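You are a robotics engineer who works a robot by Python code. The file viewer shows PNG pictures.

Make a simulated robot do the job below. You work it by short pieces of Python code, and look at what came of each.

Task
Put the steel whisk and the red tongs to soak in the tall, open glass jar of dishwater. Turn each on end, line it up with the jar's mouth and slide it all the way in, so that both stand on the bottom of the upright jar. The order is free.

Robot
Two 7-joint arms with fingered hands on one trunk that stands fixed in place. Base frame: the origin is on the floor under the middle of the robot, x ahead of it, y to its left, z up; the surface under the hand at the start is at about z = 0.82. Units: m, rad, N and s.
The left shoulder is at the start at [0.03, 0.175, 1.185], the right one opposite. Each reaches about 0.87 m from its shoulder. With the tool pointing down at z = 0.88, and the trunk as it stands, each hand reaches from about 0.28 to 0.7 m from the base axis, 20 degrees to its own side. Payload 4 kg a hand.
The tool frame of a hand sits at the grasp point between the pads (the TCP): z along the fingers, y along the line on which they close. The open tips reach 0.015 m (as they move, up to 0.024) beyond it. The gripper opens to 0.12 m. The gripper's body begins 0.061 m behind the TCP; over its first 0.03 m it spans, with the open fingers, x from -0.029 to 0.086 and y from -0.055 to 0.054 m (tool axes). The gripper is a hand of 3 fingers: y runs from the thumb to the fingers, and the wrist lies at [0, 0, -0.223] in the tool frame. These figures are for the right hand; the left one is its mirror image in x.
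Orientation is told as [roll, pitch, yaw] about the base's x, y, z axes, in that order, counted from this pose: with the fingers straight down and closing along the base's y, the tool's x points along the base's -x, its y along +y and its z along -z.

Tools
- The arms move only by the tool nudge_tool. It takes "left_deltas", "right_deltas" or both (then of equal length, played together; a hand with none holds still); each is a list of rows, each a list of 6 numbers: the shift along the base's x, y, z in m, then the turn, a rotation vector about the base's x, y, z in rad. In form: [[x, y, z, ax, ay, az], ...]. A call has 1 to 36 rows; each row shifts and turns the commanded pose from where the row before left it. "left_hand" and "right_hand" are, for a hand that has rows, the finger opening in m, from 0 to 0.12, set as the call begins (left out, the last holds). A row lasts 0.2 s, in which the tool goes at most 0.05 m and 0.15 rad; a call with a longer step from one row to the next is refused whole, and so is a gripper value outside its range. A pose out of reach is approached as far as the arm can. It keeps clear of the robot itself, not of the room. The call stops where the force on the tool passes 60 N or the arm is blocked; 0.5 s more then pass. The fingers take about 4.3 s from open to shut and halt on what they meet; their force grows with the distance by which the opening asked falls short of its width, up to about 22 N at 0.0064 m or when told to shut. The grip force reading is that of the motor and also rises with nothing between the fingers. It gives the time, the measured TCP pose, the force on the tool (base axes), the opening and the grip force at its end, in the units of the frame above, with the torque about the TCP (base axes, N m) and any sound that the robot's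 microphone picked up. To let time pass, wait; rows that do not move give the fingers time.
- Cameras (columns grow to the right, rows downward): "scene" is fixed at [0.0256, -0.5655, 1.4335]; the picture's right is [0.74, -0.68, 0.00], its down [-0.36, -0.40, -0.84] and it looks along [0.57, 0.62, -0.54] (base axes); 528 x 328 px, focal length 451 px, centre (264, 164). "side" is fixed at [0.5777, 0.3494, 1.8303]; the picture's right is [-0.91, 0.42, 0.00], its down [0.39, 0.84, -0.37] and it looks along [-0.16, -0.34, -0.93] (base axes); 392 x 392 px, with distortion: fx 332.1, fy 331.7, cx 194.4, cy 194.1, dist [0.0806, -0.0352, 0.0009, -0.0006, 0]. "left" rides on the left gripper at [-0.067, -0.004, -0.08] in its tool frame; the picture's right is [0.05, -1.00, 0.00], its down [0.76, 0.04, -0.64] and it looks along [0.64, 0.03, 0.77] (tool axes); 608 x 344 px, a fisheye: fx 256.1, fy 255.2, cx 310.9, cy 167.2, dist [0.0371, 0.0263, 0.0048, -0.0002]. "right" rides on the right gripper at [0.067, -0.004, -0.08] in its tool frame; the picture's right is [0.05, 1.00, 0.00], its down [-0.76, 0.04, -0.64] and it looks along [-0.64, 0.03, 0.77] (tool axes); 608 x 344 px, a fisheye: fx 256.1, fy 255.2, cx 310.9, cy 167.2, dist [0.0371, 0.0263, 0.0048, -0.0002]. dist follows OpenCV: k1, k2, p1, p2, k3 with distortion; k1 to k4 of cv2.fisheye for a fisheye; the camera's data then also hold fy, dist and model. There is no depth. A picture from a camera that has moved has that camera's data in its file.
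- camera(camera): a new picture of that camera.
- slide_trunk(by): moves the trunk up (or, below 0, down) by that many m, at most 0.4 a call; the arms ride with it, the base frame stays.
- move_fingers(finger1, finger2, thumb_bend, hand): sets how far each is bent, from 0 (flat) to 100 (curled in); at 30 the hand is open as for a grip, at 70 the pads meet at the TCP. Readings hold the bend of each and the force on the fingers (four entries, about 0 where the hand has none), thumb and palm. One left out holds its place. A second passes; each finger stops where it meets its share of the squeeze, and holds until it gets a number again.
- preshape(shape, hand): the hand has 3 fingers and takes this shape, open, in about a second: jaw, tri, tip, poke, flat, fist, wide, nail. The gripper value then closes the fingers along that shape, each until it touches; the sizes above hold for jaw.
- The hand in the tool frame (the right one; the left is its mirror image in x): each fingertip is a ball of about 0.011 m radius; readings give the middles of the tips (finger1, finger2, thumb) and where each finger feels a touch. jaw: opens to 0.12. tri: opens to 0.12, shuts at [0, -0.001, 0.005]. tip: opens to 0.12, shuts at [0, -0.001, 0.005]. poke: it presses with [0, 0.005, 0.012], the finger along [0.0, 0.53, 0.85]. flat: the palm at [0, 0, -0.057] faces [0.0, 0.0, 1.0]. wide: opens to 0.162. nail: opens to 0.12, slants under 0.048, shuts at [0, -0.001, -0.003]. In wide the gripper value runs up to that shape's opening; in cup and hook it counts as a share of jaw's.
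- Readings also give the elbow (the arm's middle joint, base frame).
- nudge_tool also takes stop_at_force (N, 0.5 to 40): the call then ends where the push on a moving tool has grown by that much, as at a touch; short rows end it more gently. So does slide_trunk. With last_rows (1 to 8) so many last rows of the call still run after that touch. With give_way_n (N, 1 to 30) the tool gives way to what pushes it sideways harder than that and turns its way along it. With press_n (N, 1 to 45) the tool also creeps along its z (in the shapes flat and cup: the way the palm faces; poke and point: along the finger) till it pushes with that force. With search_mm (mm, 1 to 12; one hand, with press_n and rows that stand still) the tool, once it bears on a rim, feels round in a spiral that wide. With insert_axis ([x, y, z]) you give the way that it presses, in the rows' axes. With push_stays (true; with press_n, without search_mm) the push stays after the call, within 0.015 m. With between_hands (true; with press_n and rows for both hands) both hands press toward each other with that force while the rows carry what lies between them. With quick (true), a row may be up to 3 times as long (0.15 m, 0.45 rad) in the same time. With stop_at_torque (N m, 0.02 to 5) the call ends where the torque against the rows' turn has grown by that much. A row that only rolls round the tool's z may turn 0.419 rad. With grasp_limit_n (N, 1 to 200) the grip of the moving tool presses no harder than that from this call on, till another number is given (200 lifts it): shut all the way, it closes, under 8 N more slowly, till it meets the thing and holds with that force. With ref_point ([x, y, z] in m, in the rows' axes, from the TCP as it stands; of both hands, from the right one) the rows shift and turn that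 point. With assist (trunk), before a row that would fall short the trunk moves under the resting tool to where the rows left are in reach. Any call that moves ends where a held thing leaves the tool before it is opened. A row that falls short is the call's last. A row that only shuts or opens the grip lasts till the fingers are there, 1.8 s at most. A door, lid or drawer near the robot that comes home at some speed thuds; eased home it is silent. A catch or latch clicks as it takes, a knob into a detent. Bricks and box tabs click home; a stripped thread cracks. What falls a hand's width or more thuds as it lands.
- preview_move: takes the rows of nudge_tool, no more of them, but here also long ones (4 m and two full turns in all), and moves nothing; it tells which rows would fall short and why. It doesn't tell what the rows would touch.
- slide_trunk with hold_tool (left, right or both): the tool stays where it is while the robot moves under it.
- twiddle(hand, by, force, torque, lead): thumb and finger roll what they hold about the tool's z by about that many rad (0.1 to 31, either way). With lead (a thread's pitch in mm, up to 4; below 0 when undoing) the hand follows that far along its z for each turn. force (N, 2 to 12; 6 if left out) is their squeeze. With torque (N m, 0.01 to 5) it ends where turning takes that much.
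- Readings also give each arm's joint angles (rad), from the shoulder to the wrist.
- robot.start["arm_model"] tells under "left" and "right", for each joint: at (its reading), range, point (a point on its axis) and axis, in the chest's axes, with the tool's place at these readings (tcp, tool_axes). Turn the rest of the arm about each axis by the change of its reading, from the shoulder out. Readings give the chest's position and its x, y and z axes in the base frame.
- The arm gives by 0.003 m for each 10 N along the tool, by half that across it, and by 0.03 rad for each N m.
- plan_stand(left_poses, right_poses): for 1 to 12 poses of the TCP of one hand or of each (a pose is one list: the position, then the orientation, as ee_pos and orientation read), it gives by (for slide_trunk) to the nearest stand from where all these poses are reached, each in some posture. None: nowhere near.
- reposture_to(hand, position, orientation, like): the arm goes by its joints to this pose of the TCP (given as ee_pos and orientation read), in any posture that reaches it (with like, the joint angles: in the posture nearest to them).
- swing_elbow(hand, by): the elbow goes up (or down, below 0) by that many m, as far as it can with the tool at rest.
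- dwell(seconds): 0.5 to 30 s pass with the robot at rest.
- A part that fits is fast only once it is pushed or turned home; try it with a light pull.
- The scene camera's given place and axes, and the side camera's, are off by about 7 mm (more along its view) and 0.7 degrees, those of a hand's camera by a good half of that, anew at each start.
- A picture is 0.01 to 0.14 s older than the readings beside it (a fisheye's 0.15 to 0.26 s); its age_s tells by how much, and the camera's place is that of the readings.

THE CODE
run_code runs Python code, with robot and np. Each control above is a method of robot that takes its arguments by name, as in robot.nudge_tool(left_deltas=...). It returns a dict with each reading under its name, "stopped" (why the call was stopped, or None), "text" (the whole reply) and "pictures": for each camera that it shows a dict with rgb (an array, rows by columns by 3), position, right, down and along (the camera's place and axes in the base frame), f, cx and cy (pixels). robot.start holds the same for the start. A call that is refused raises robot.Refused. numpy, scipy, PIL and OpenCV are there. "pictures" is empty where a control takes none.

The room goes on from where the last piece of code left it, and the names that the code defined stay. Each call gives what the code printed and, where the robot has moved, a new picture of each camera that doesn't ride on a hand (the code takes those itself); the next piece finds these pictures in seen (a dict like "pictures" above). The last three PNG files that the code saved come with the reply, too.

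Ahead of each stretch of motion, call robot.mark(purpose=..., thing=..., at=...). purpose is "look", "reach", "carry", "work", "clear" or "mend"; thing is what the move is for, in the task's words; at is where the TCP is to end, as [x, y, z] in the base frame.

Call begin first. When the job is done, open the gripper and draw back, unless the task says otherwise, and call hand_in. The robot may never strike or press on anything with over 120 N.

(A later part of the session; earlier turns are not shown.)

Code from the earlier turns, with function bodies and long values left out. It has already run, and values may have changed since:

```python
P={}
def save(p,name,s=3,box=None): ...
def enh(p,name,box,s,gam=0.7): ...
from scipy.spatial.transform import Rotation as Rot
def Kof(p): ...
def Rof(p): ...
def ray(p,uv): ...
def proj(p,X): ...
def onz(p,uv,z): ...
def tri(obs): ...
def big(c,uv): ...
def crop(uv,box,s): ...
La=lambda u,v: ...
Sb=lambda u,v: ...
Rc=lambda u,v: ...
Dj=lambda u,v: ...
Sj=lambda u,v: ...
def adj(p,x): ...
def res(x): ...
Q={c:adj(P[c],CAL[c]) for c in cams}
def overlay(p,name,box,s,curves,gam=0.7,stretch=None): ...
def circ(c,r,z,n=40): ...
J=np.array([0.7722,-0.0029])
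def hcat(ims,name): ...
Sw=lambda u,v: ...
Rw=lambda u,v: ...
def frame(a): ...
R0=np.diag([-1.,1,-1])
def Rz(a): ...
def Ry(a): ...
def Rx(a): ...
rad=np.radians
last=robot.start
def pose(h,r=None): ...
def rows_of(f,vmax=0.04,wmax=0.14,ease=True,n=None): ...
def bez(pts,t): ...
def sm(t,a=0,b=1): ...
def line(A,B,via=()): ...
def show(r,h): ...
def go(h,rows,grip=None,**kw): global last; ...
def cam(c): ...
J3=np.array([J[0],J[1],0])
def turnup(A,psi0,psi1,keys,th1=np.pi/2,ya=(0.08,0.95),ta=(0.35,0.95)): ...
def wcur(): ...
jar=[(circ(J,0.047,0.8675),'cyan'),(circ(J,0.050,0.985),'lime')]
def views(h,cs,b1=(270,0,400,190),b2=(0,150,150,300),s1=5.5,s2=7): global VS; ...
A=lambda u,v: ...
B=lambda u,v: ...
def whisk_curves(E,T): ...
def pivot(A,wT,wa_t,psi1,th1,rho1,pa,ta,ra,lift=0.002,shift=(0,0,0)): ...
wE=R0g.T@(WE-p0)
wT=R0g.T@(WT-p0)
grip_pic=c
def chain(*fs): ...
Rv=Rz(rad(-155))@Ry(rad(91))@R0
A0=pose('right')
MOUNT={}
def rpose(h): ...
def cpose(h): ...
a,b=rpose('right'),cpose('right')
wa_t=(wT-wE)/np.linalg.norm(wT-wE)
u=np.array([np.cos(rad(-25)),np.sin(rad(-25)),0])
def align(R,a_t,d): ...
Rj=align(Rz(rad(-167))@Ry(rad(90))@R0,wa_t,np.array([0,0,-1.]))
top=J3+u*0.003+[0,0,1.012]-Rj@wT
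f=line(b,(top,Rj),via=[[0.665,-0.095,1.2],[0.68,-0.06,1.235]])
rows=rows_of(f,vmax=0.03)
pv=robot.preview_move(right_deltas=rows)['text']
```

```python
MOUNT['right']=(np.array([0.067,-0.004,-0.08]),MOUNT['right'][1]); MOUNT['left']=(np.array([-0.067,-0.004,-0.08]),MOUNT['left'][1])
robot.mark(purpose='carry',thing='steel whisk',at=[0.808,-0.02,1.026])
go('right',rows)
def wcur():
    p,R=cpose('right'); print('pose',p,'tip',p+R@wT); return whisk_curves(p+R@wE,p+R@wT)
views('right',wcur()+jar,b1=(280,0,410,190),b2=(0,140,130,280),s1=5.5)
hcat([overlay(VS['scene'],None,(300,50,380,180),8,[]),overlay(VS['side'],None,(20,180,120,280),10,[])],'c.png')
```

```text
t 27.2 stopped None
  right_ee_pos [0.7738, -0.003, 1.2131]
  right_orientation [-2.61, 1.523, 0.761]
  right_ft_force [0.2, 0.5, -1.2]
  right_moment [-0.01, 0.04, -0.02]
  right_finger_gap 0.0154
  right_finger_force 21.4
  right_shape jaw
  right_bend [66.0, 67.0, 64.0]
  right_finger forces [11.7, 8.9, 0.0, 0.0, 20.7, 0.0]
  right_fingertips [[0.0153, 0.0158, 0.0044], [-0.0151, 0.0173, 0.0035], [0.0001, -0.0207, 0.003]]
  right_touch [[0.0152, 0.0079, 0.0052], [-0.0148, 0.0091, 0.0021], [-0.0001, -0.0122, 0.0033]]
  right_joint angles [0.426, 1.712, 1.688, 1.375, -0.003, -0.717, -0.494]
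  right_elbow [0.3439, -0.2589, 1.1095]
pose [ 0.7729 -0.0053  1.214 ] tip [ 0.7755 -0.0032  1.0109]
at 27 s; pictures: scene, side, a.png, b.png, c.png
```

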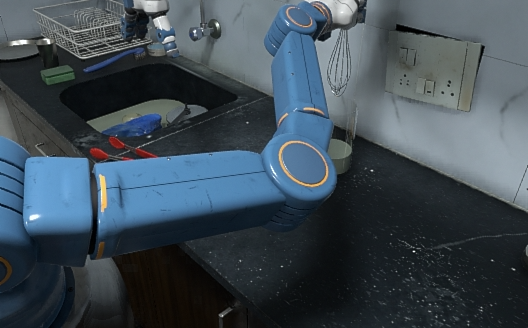

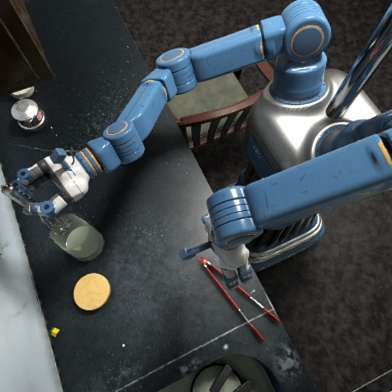

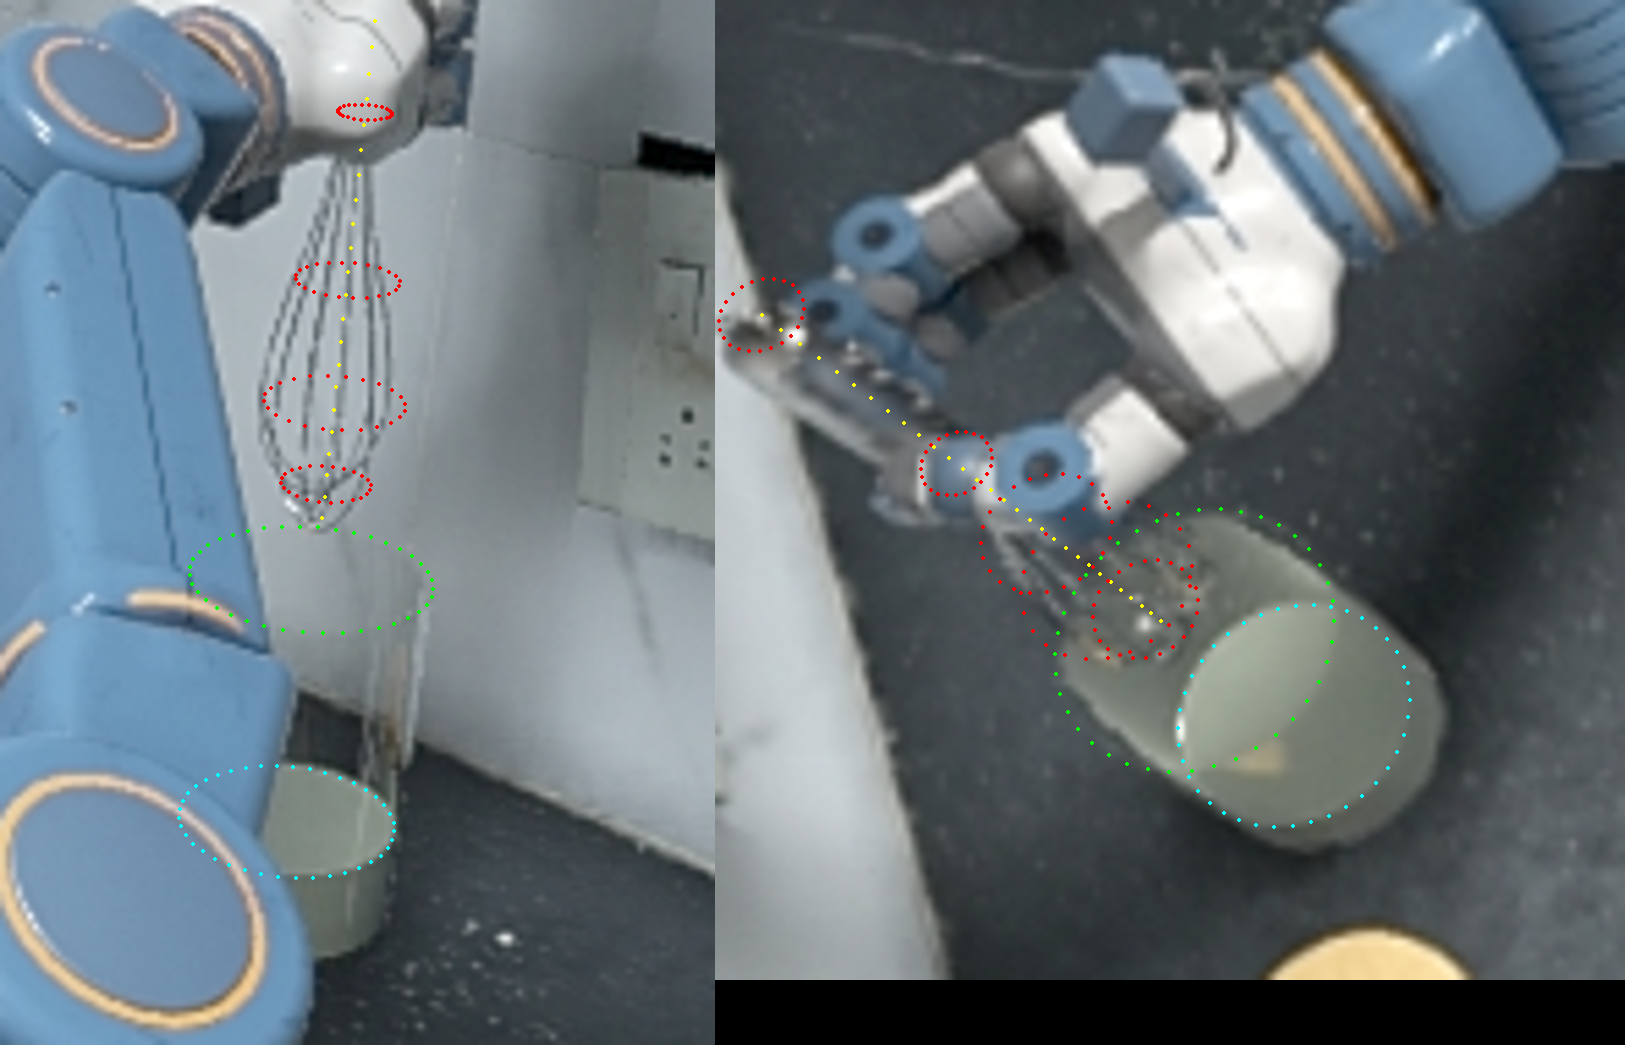

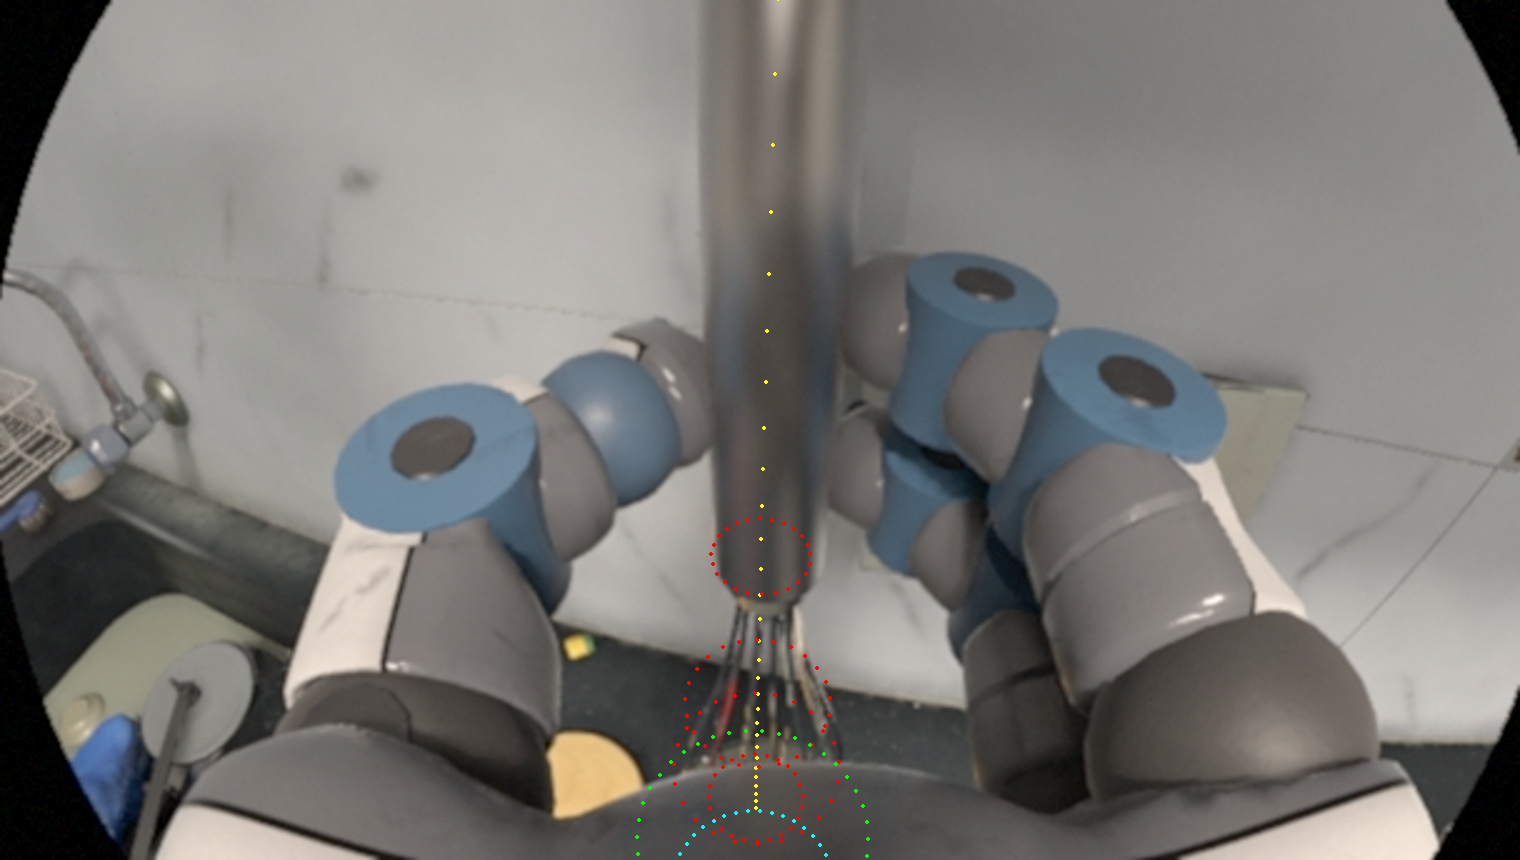

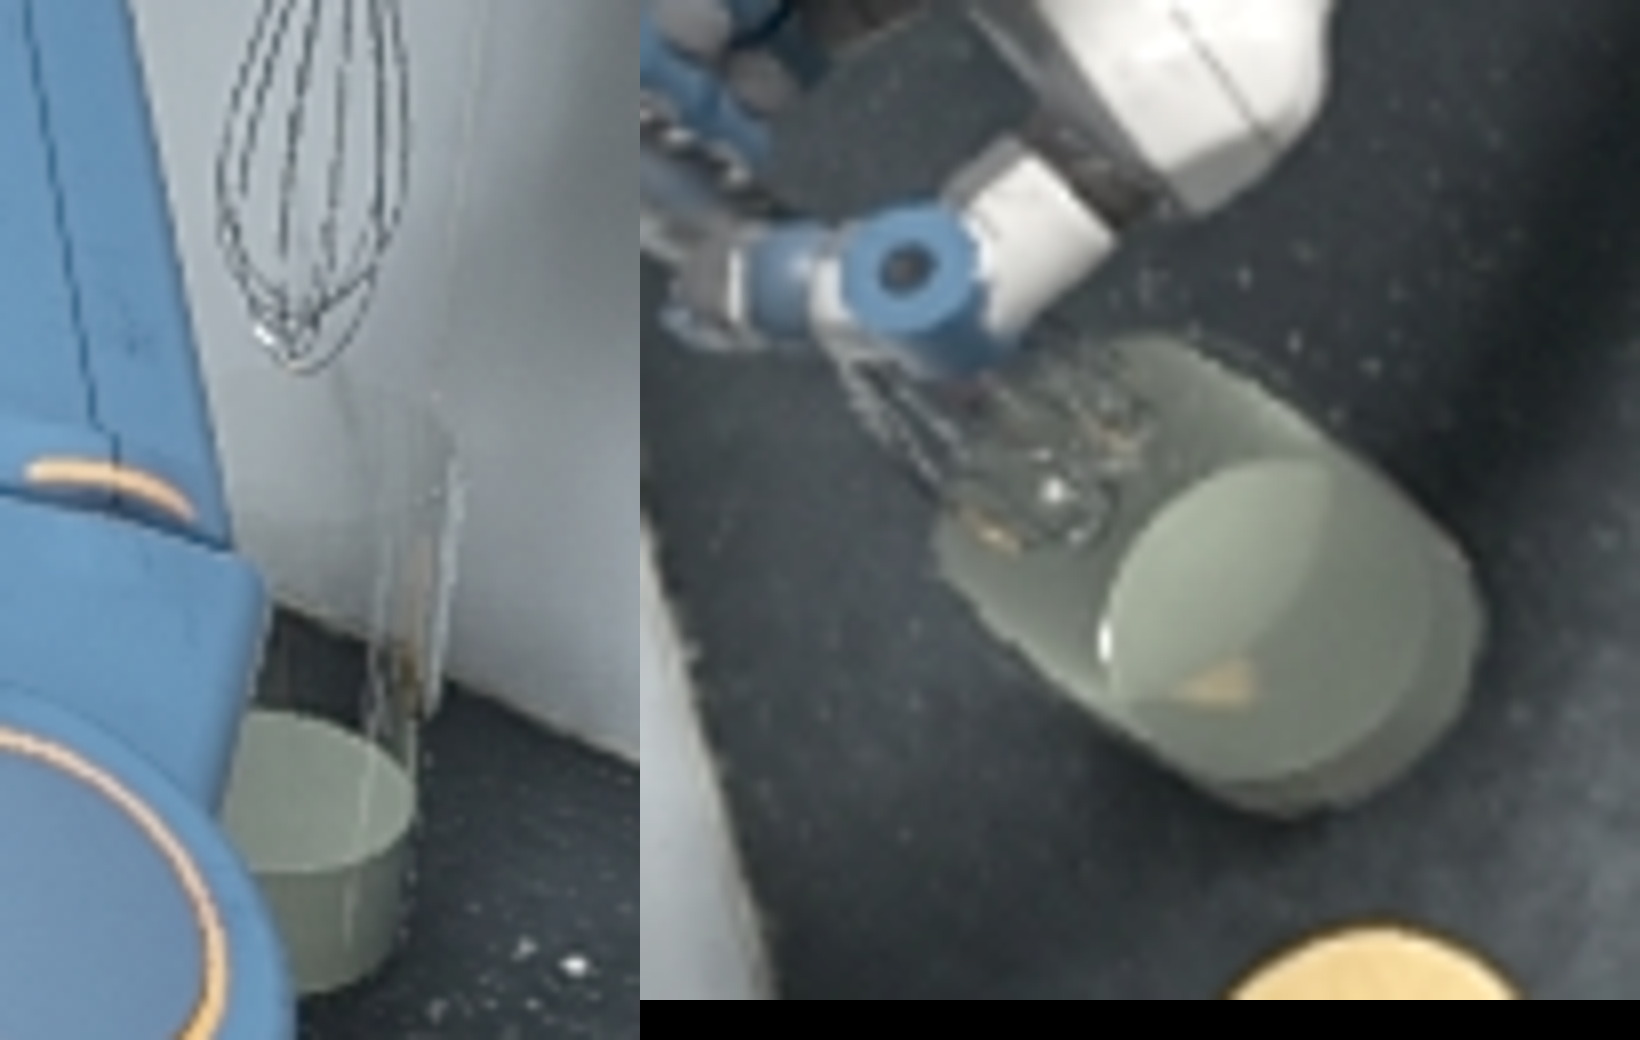

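```python
def toolcam(c,pR):
    q=dict(c); p,R=pR; q['position']=R.T@(c['position']-p)
    for k in ['right','down','along']: q[k]=R.T@c[k]
    return q
now=cpose('right')
c1=toolcam(VS['scene'],now); c2=toolcam(Q['side'],pose('right',robot.start))
print(tri([(c1,crop((245,205),(280,0),5.5)),(c2,big('side',(487,460)))]))
box=np.array([[x,y,z] for x in (-0.035,-0.056) for y in (-0.012,0.012) for z in (-0.105,-0.135)])
hcat([overlay(c1,None,(300,10,370,70),12,[(box,'red')]),overlay(c2,None,(100,85,170,145),12,[(box,'red')])],'a.png')
```

```text
(array([-0.0417,  0.0052, -0.0997]), array([0.0018, 0.0018]))
at 27 s; pictures: a.png
```

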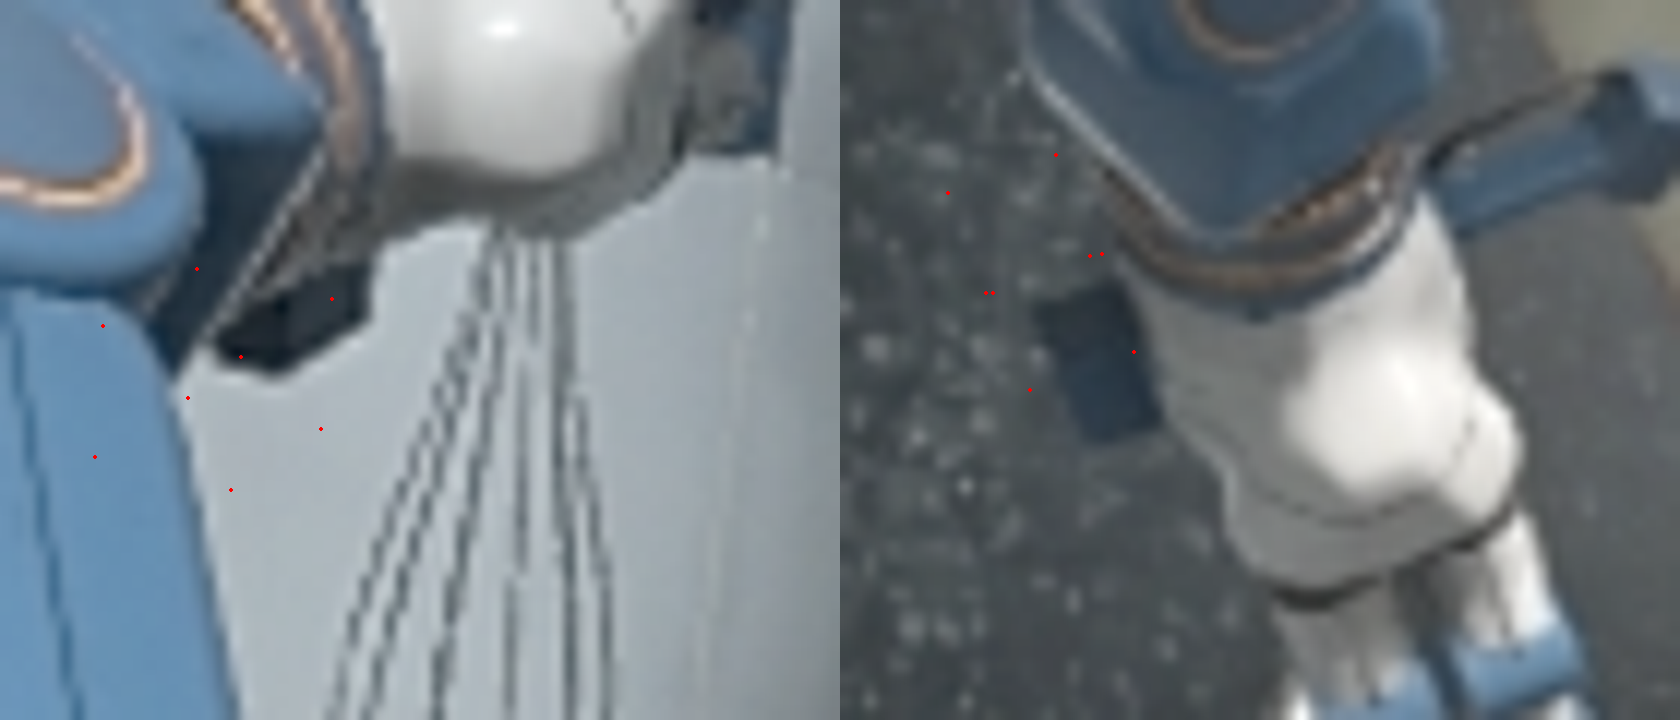

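```python
now=cpose('right')
wT=wT+now[1].T@[-0.0005,0.002,-0.002]; wE=wE+now[1].T@[0.0,0.003,0]; wa_t=(wT-wE)/np.linalg.norm(wT-wE)
ln=rad(9.5); d=-(u*np.sin(ln)+np.array([0,0,np.cos(ln)]))
Rl=align(now[1],wa_t,d)
tip0=now[0]+now[1]@wT; tip1=J3+u*0.006+[0,0,0.838]
rv=Rot.from_matrix(Rl@now[1].T).as_rotvec()
def f(t):
    R=Rot.from_rotvec(rv*sm(t,0.2,1)).as_matrix()@now[1]; return tip0+(tip1-tip0)*t-R@wT,R
rows=rows_of(f,vmax=0.022); pv=robot.preview_move(right_deltas=rows)['text']; print(len(rows),pv,f(1)[0])
if 'every row' in pv:
    go('right',rows)
    views('right',wcur()+jar,b1=(280,0,410,190),b2=(0,140,130,280),s1=5.5)
```

```text
10 every row is in reach
right fingertips at the last pose, as now bent (base frame): [[0.817, -0.039, 1.053], [0.812, -0.037, 1.023], [0.805, -0.003, 1.043]] [ 0.8062 -0.0238  1.0403]
t 29.6 stopped None
  right_ee_pos [0.8068, -0.0206, 1.04]
  right_orientation [-0.918, 1.415, 2.447]
  right_ft_force [-0.2, -0.2, -0.8]
  right_moment [0.01, 0.03, 0.01]
  right_finger_gap 0.0154
  right_finger_force 22.3
  right_shape jaw
  right_bend [66.0, 67.0, 64.0]
  right_finger forces [11.9, 8.9, 0.0, 0.0, 20.7, 0.0]
  right_fingertips [[0.0153, 0.0158, 0.0044], [-0.0151, 0.0173, 0.0035], [0.0001, -0.0207, 0.003]]
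  right_touch [[0.0146, 0.0081, 0.0045], [-0.0156, 0.0083, 0.0024], [0.0002, -0.0121, 0.0041]]
  right_joint angles [0.454, 1.866, 1.559, 1.107, -0.175, -0.483, -0.232]
  right_elbow [0.3296, -0.2445, 1.0573]
pose [ 0.8073 -0.0236  1.0409] tip [ 0.778  -0.0055  0.8386]
at 30 s; pictures: scene, side, a.png, b.png
```

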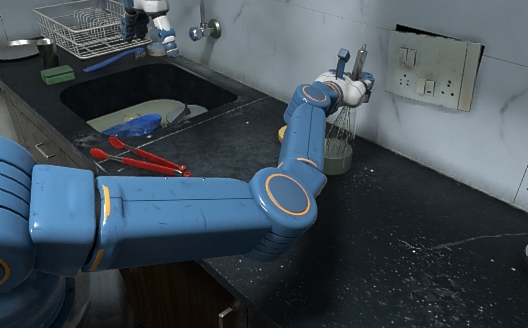

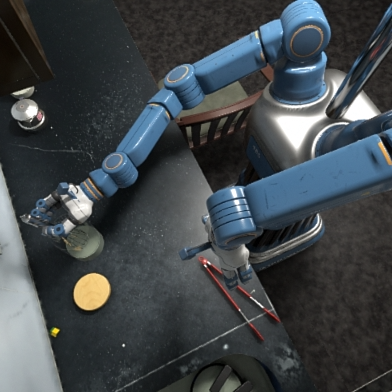

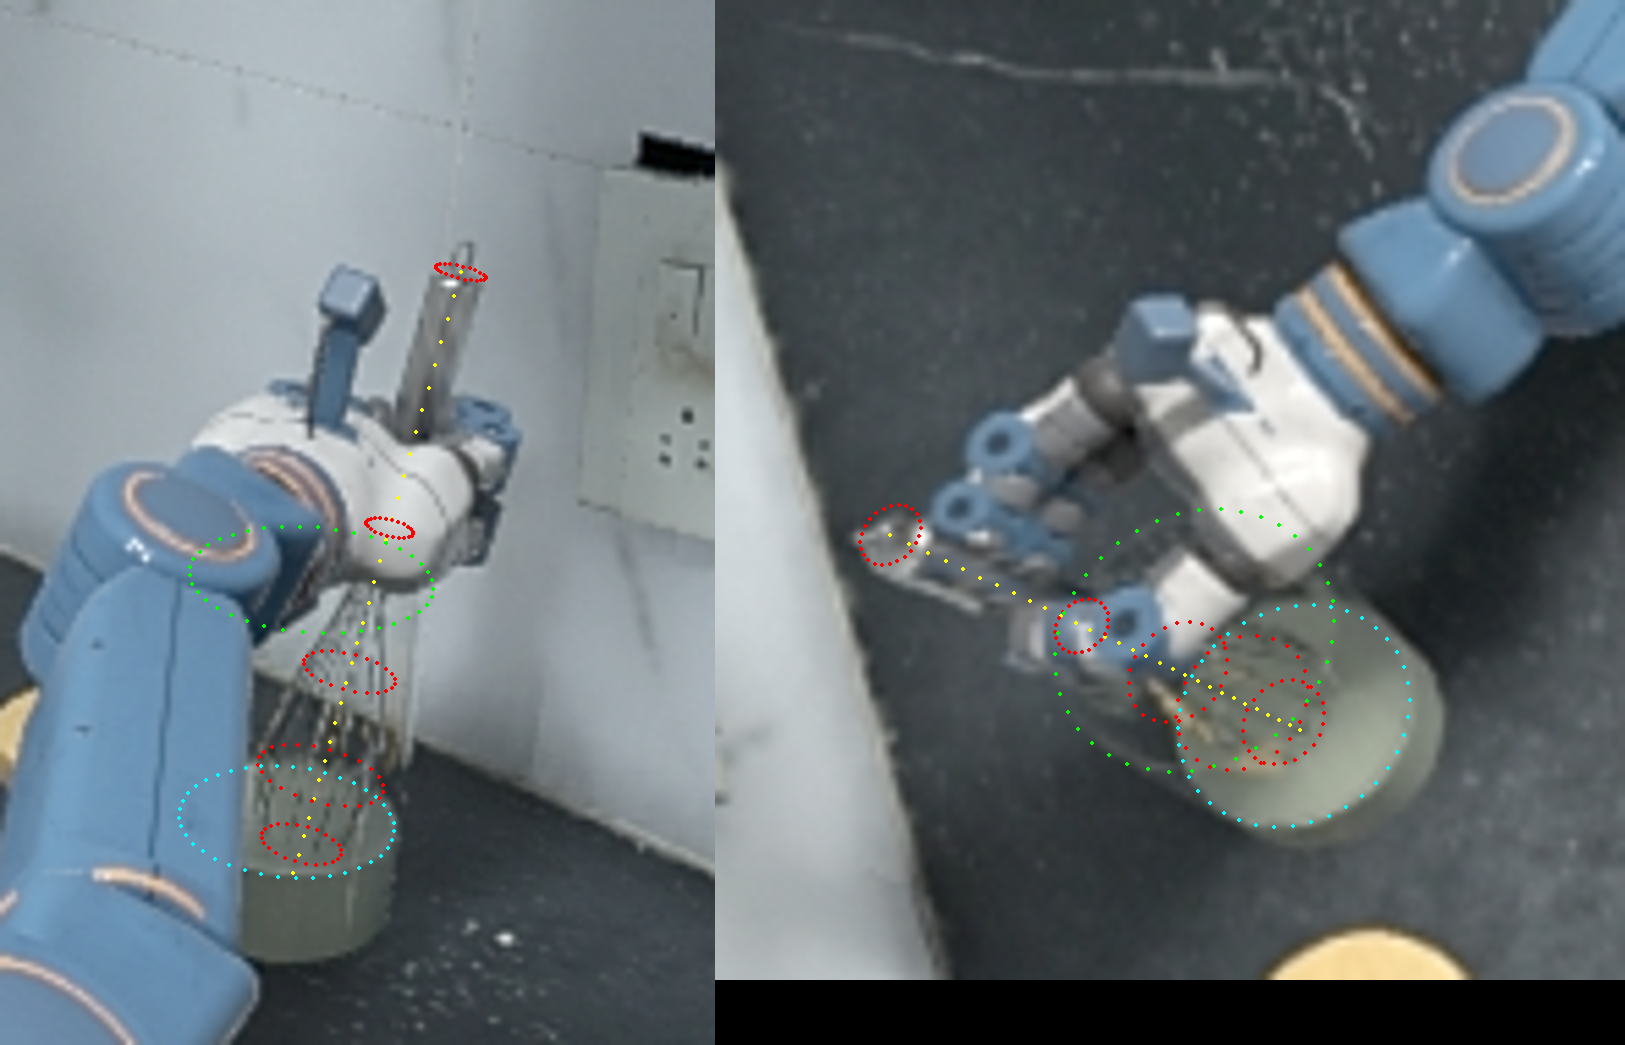

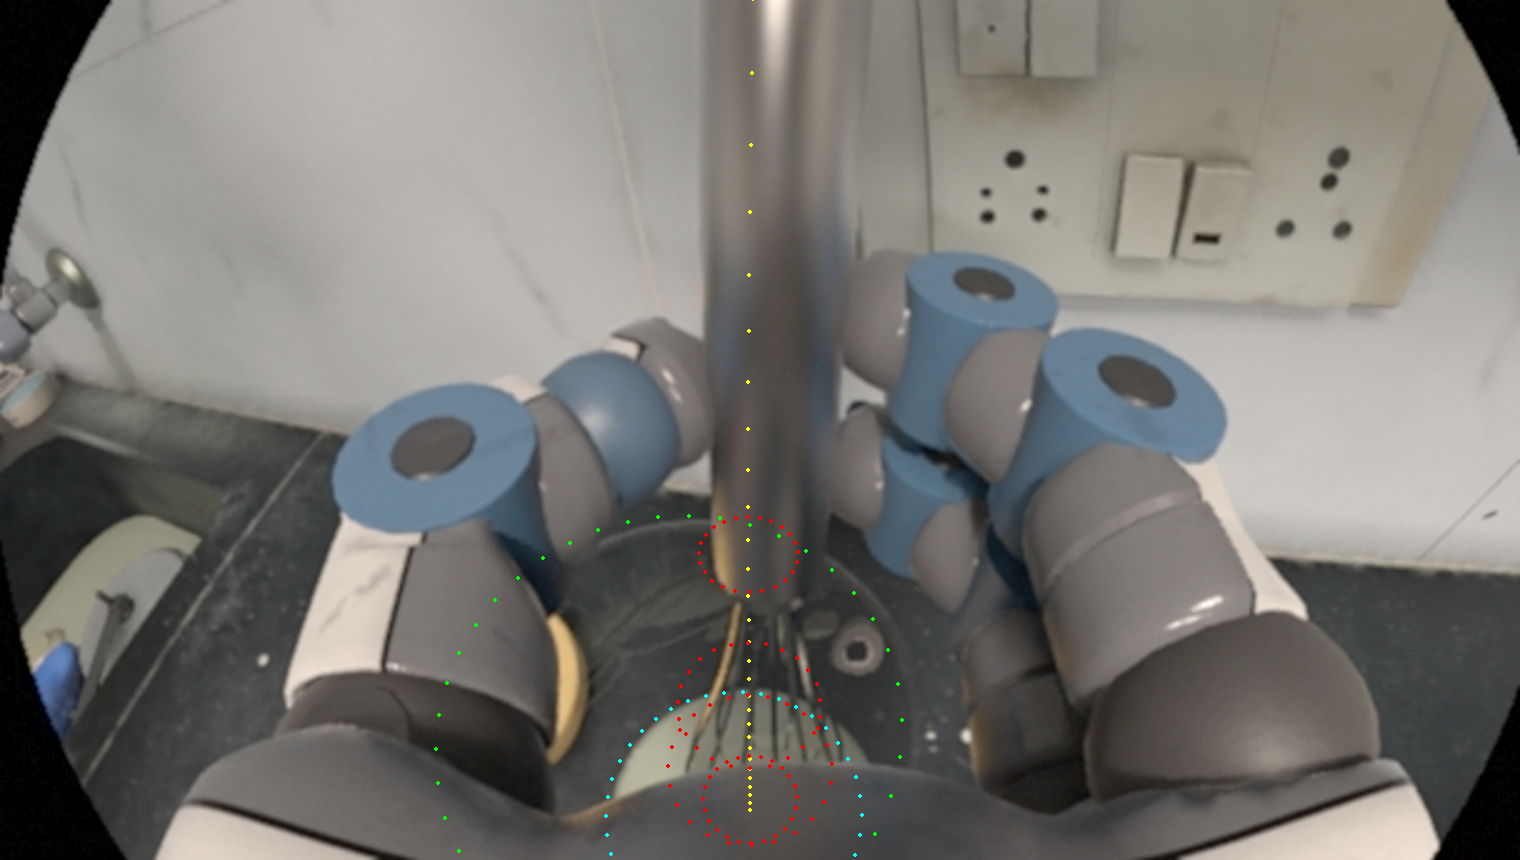

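```python
go('right',[[0,0,-0.003,0,0,0]]*6,stop_at_force=2.0)
views('right',wcur()+jar,b1=(280,0,410,190),b2=(0,140,130,280),s1=5.5)
```

```text
t 31.5 stopped stopped in row 6 (right hand): the force on the tool changed by as much as was asked; the commanded pose now lies on the row's line, as far along as the tool got
  right_ee_pos [0.808, -0.0214, 1.0287]
  right_orientation [-0.915, 1.414, 2.449]
  right_ft_force [0.1, -0.3, 0.4]
  right_moment [-0.02, -0.02, -0.03]
  right_finger_gap 0.0155
  right_finger_force 21.9
  right_shape jaw
  right_bend [66.0, 67.0, 64.0]
  right_finger forces [11.6, 9.2, 0.1, 0.1, 20.7, 0.0]
  right_fingertips [[0.0153, 0.0158, 0.0044], [-0.0151, 0.0173, 0.0035], [0.0001, -0.0207, 0.003]]
  right_touch [[0.0149, 0.0081, 0.0051], [-0.0146, 0.0088, 0.0021], [-0.0006, -0.0114, 0.0043]]
  right_joint angles [0.45, 1.862, 1.513, 1.08, -0.229, -0.469, -0.141]
  right_elbow [0.3335, -0.236, 1.0588]
pose [ 0.8082 -0.0238  1.0284] tip [ 0.7789 -0.0057  0.8261]
at 31 s; pictures: scene, side, a.png, b.png
```

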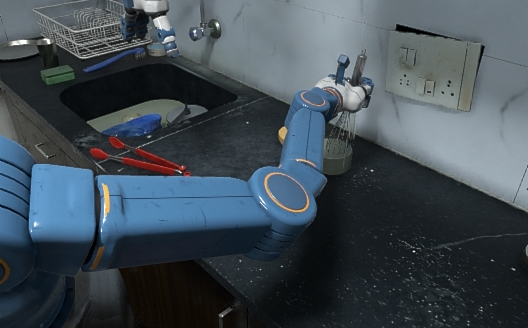

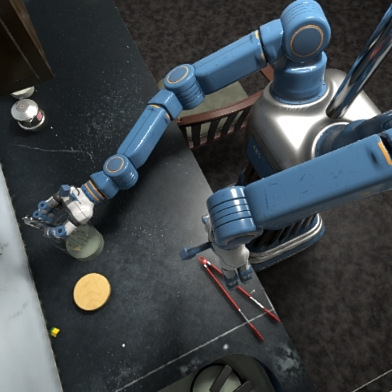

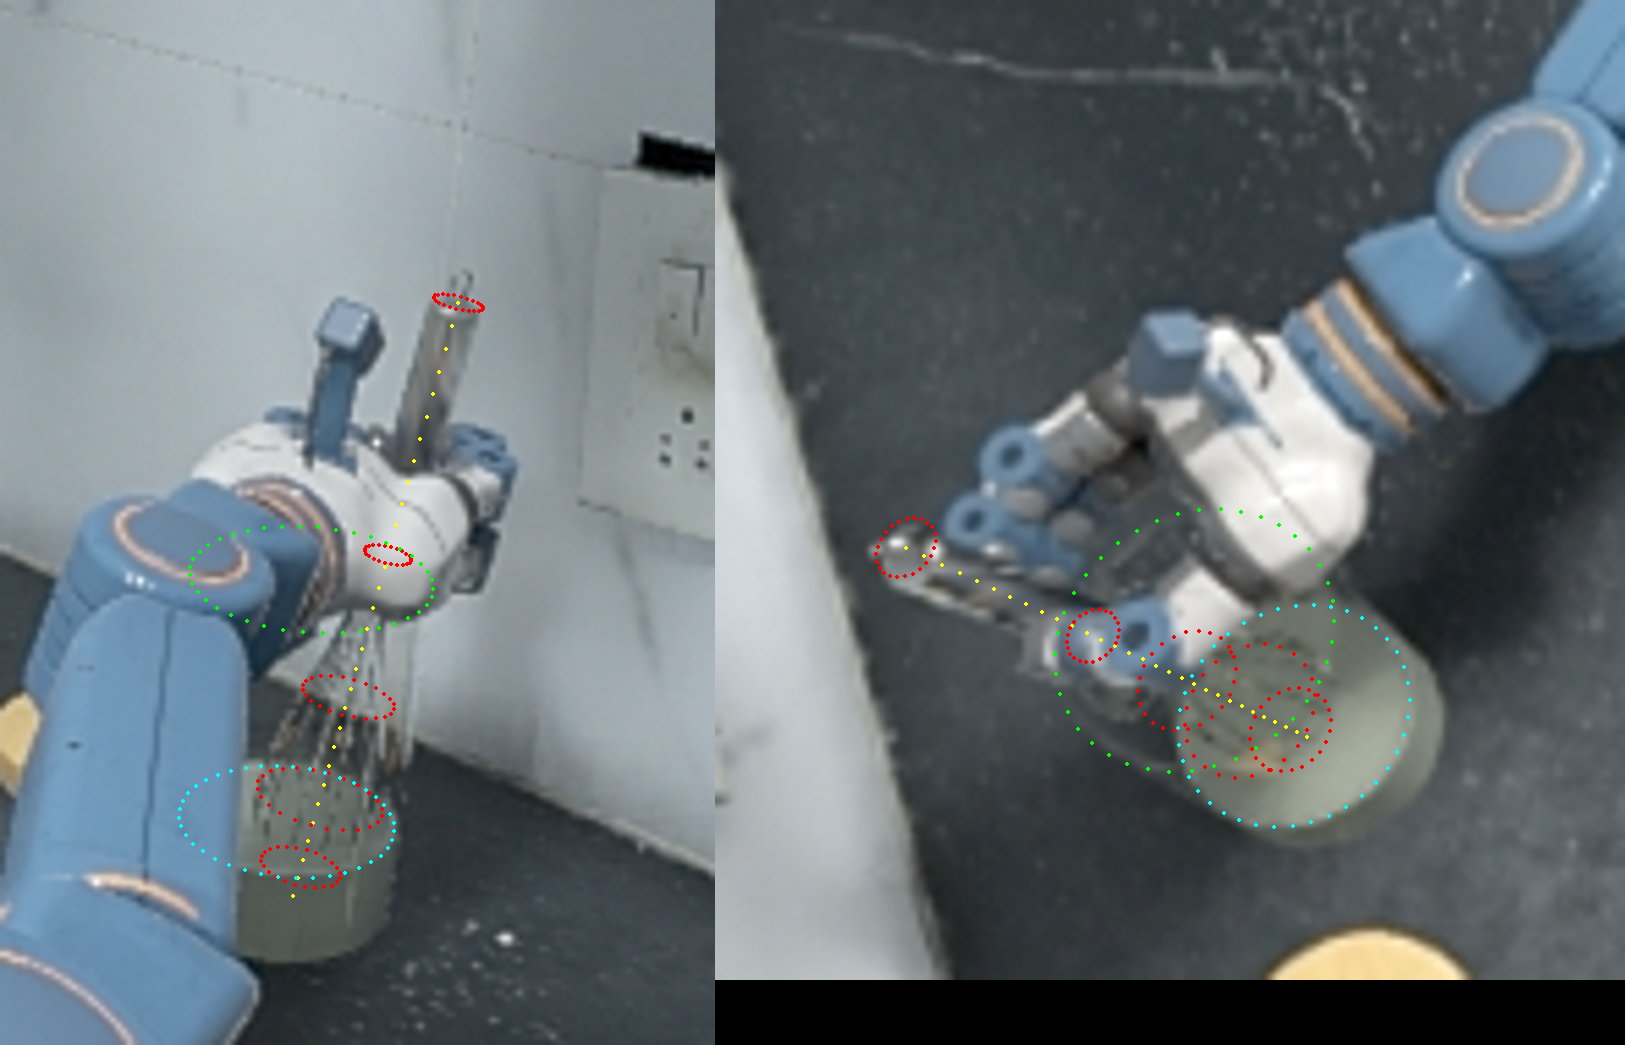

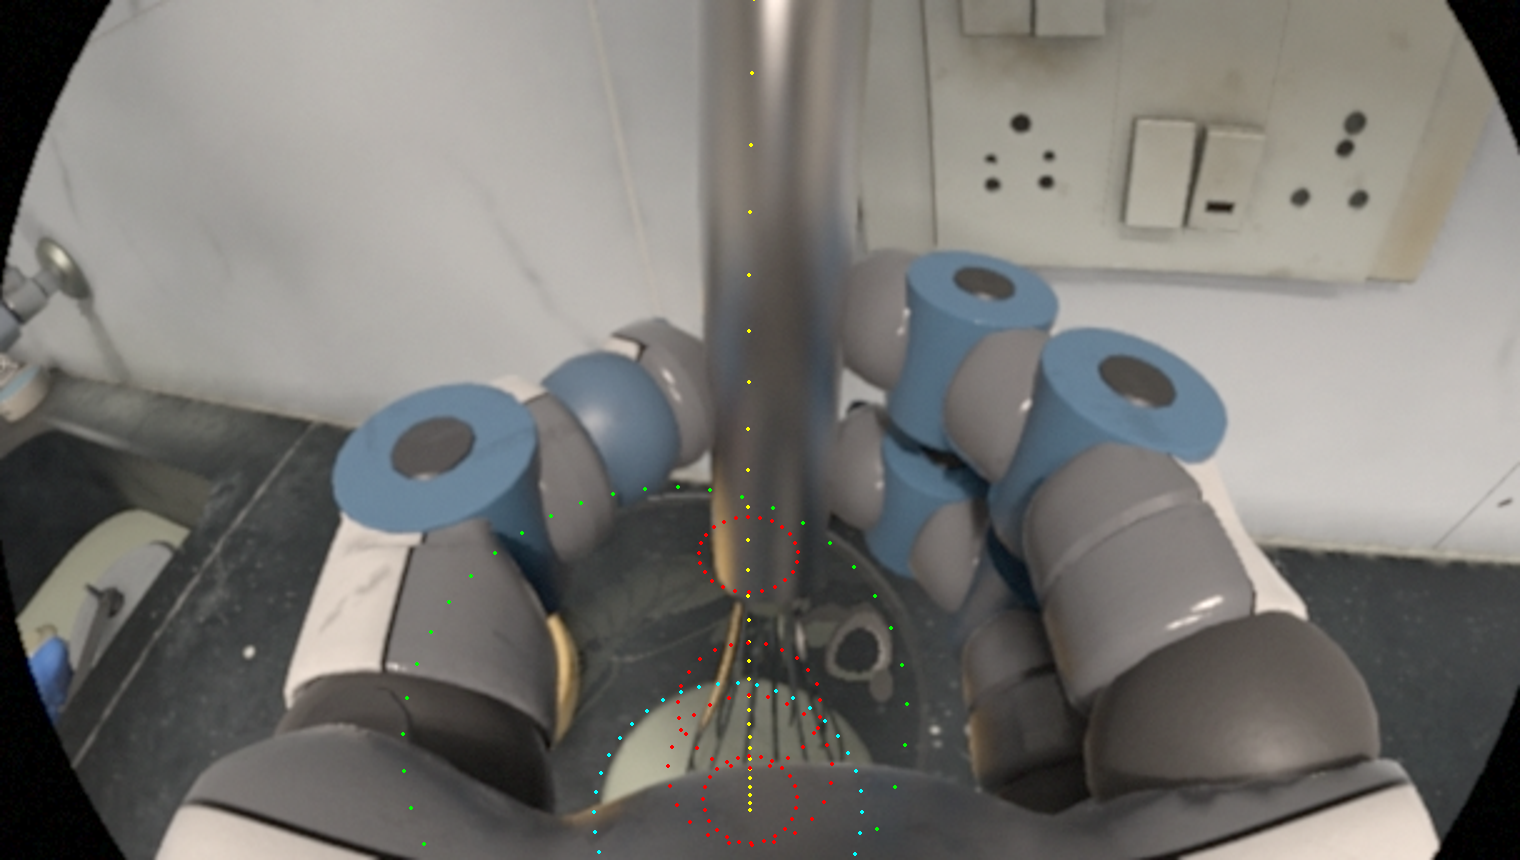

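```python
now=cpose('right'); WIN=(now[0]+now[1]@wE,now[0]+now[1]@wT)
rest=(np.array([0.63,-0.24,1.03]),Rz(rad(-135))@Ry(rad(90))@R0)
back=now[0]-now[1][:,2]*0.14+[0,0,0.02]
rv=Rot.from_matrix(rest[1]@now[1].T).as_rotvec()
f=lambda t:(bez([now[0],back,[0.62,-0.09,1.07],rest[0]],t),Rot.from_rotvec(rv*sm(t,0.2,1)).as_matrix()@now[1])
rows=rows_of(f,vmax=0.035); pv=robot.preview_move(right_deltas=rows)['text']; print(len(rows),pv)
if 'every row' in pv:
    robot.mark(purpose='clear',thing='steel whisk',at=list(map(float,rest[0])))
    go('right',[[0,0,0,0,0,0]],grip=0.06)
    if max(last['right_finger forces'])<0.8:
        go('right',rows,grip=0.11)
    views('right',whisk_curves(*WIN)+jar,b1=(280,0,410,190),b2=(0,140,130,280),s1=5.5)
```

```text
11 every row is in reach
right fingertips at the last pose, as now bent (base frame): [[0.643, -0.247, 1.045], [0.643, -0.248, 1.015], [0.617, -0.223, 1.03]]
t 33.0 stopped None
  right_ee_pos [0.8077, -0.0217, 1.0291]
  right_orientation [-0.915, 1.414, 2.448]
  right_ft_force [0.1, -0.3, -1.1]
  right_mean force [0.06, 0.19, -0.3]
  right_moment [-0.01, 0.0, 0.02]
  right_finger_gap 0.0591
  right_finger_force 0.0
  right_shape jaw
  right_bend [51.0, 51.0, 50.0]
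  right_finger forces [0.0, 0.0, 0.0, 0.0, 0.1, 0.1]
  right_fingertips [[0.0154, 0.0399, 0.0055], [-0.0145, 0.0396, 0.0044], [-0.0005, -0.0424, 0.003]]
  right_joint angles [0.452, 1.861, 1.513, 1.084, -0.227, -0.471, -0.143]
  right_elbow [0.3325, -0.2435, 1.0556]
t 35.9 stopped None
  right_ee_pos [0.6275, -0.2386, 1.0271]
  right_orientation [-1.47, 1.569, 2.453]
  right_ft_force [0.5, -1.0, 0.5]
  right_moment [0.01, -0.01, -0.01]
  right_finger_gap 0.1098
  right_finger_force 0.0
  right_shape jaw
  right_bend [33.0, 33.0, 34.0]
  right_finger forces [0.1, 0.0, 0.0, 0.1, 0.0, 0.0]
  right_fingertips [[0.0146, 0.0655, 0.0054], [-0.0151, 0.0665, 0.0051], [0.0008, -0.0668, 0.0027]]
  right_joint angles [1.244, 1.569, 1.358, 1.51, -0.105, 0.473, -0.246]
  right_elbow [0.1735, -0.4573, 1.0743]
at 36 s; pictures: scene, side, a.png, b.png
```

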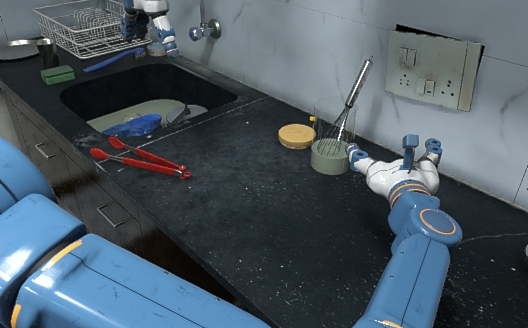

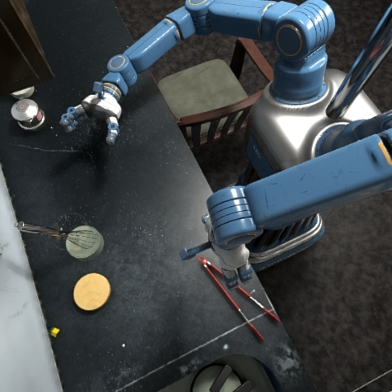

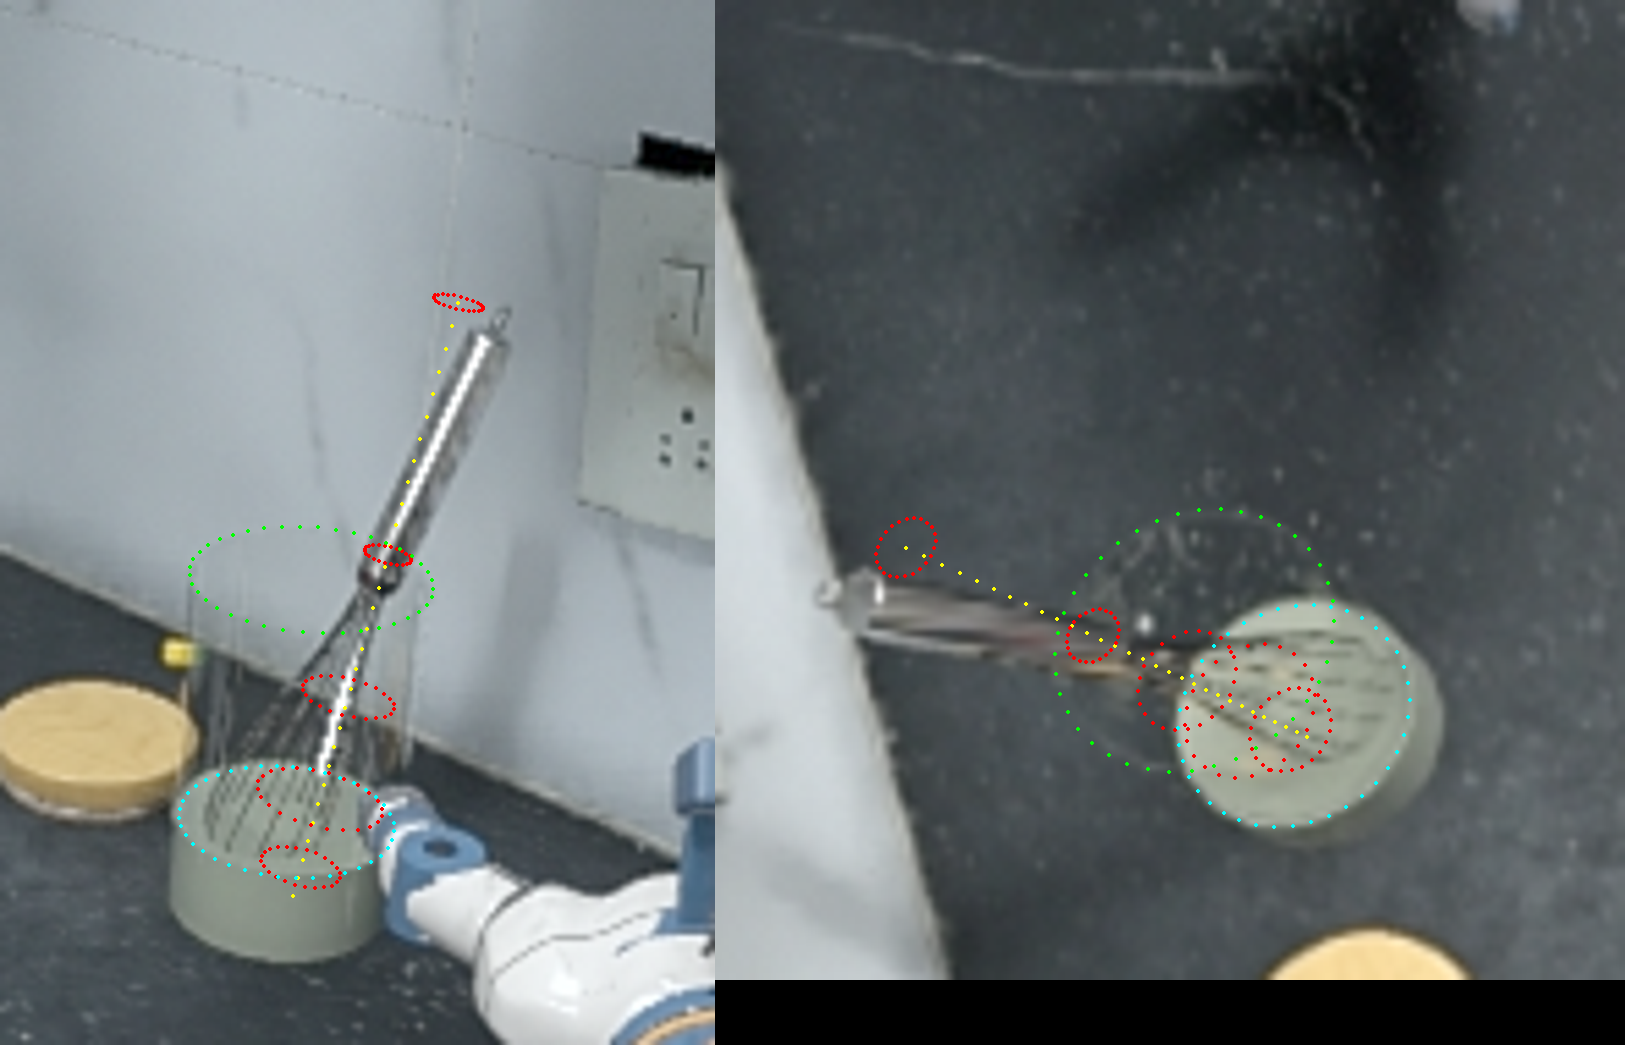

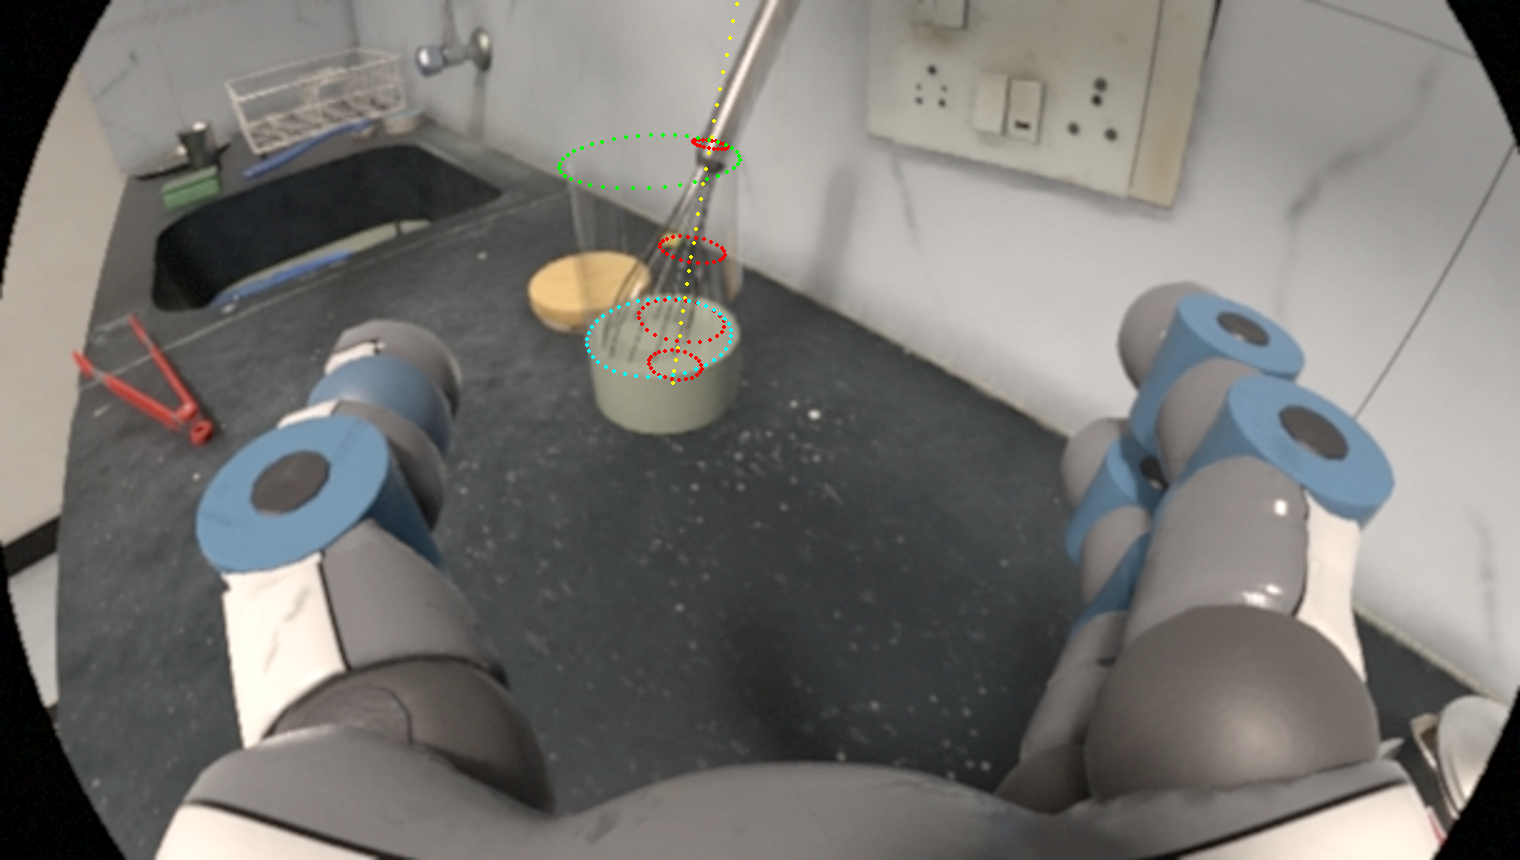

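```python
RAW2={k:robot.camera(camera=k)['pictures'][k] for k in ['scene','side','right','left']}
enh(RAW2['right'],'a.png',(190,0,350,190),6,0.8)
hcat([overlay(VS['scene'],None,(295,45,385,185),7,[]),overlay(VS['side'],None,(10,195,120,275),10,[])],'b.png')
enh(RAW2['side'],'c.png',(190,245,300,350),10,0.8)
```

```text
at 36 s; pictures: a.png, b.png, c.png
```

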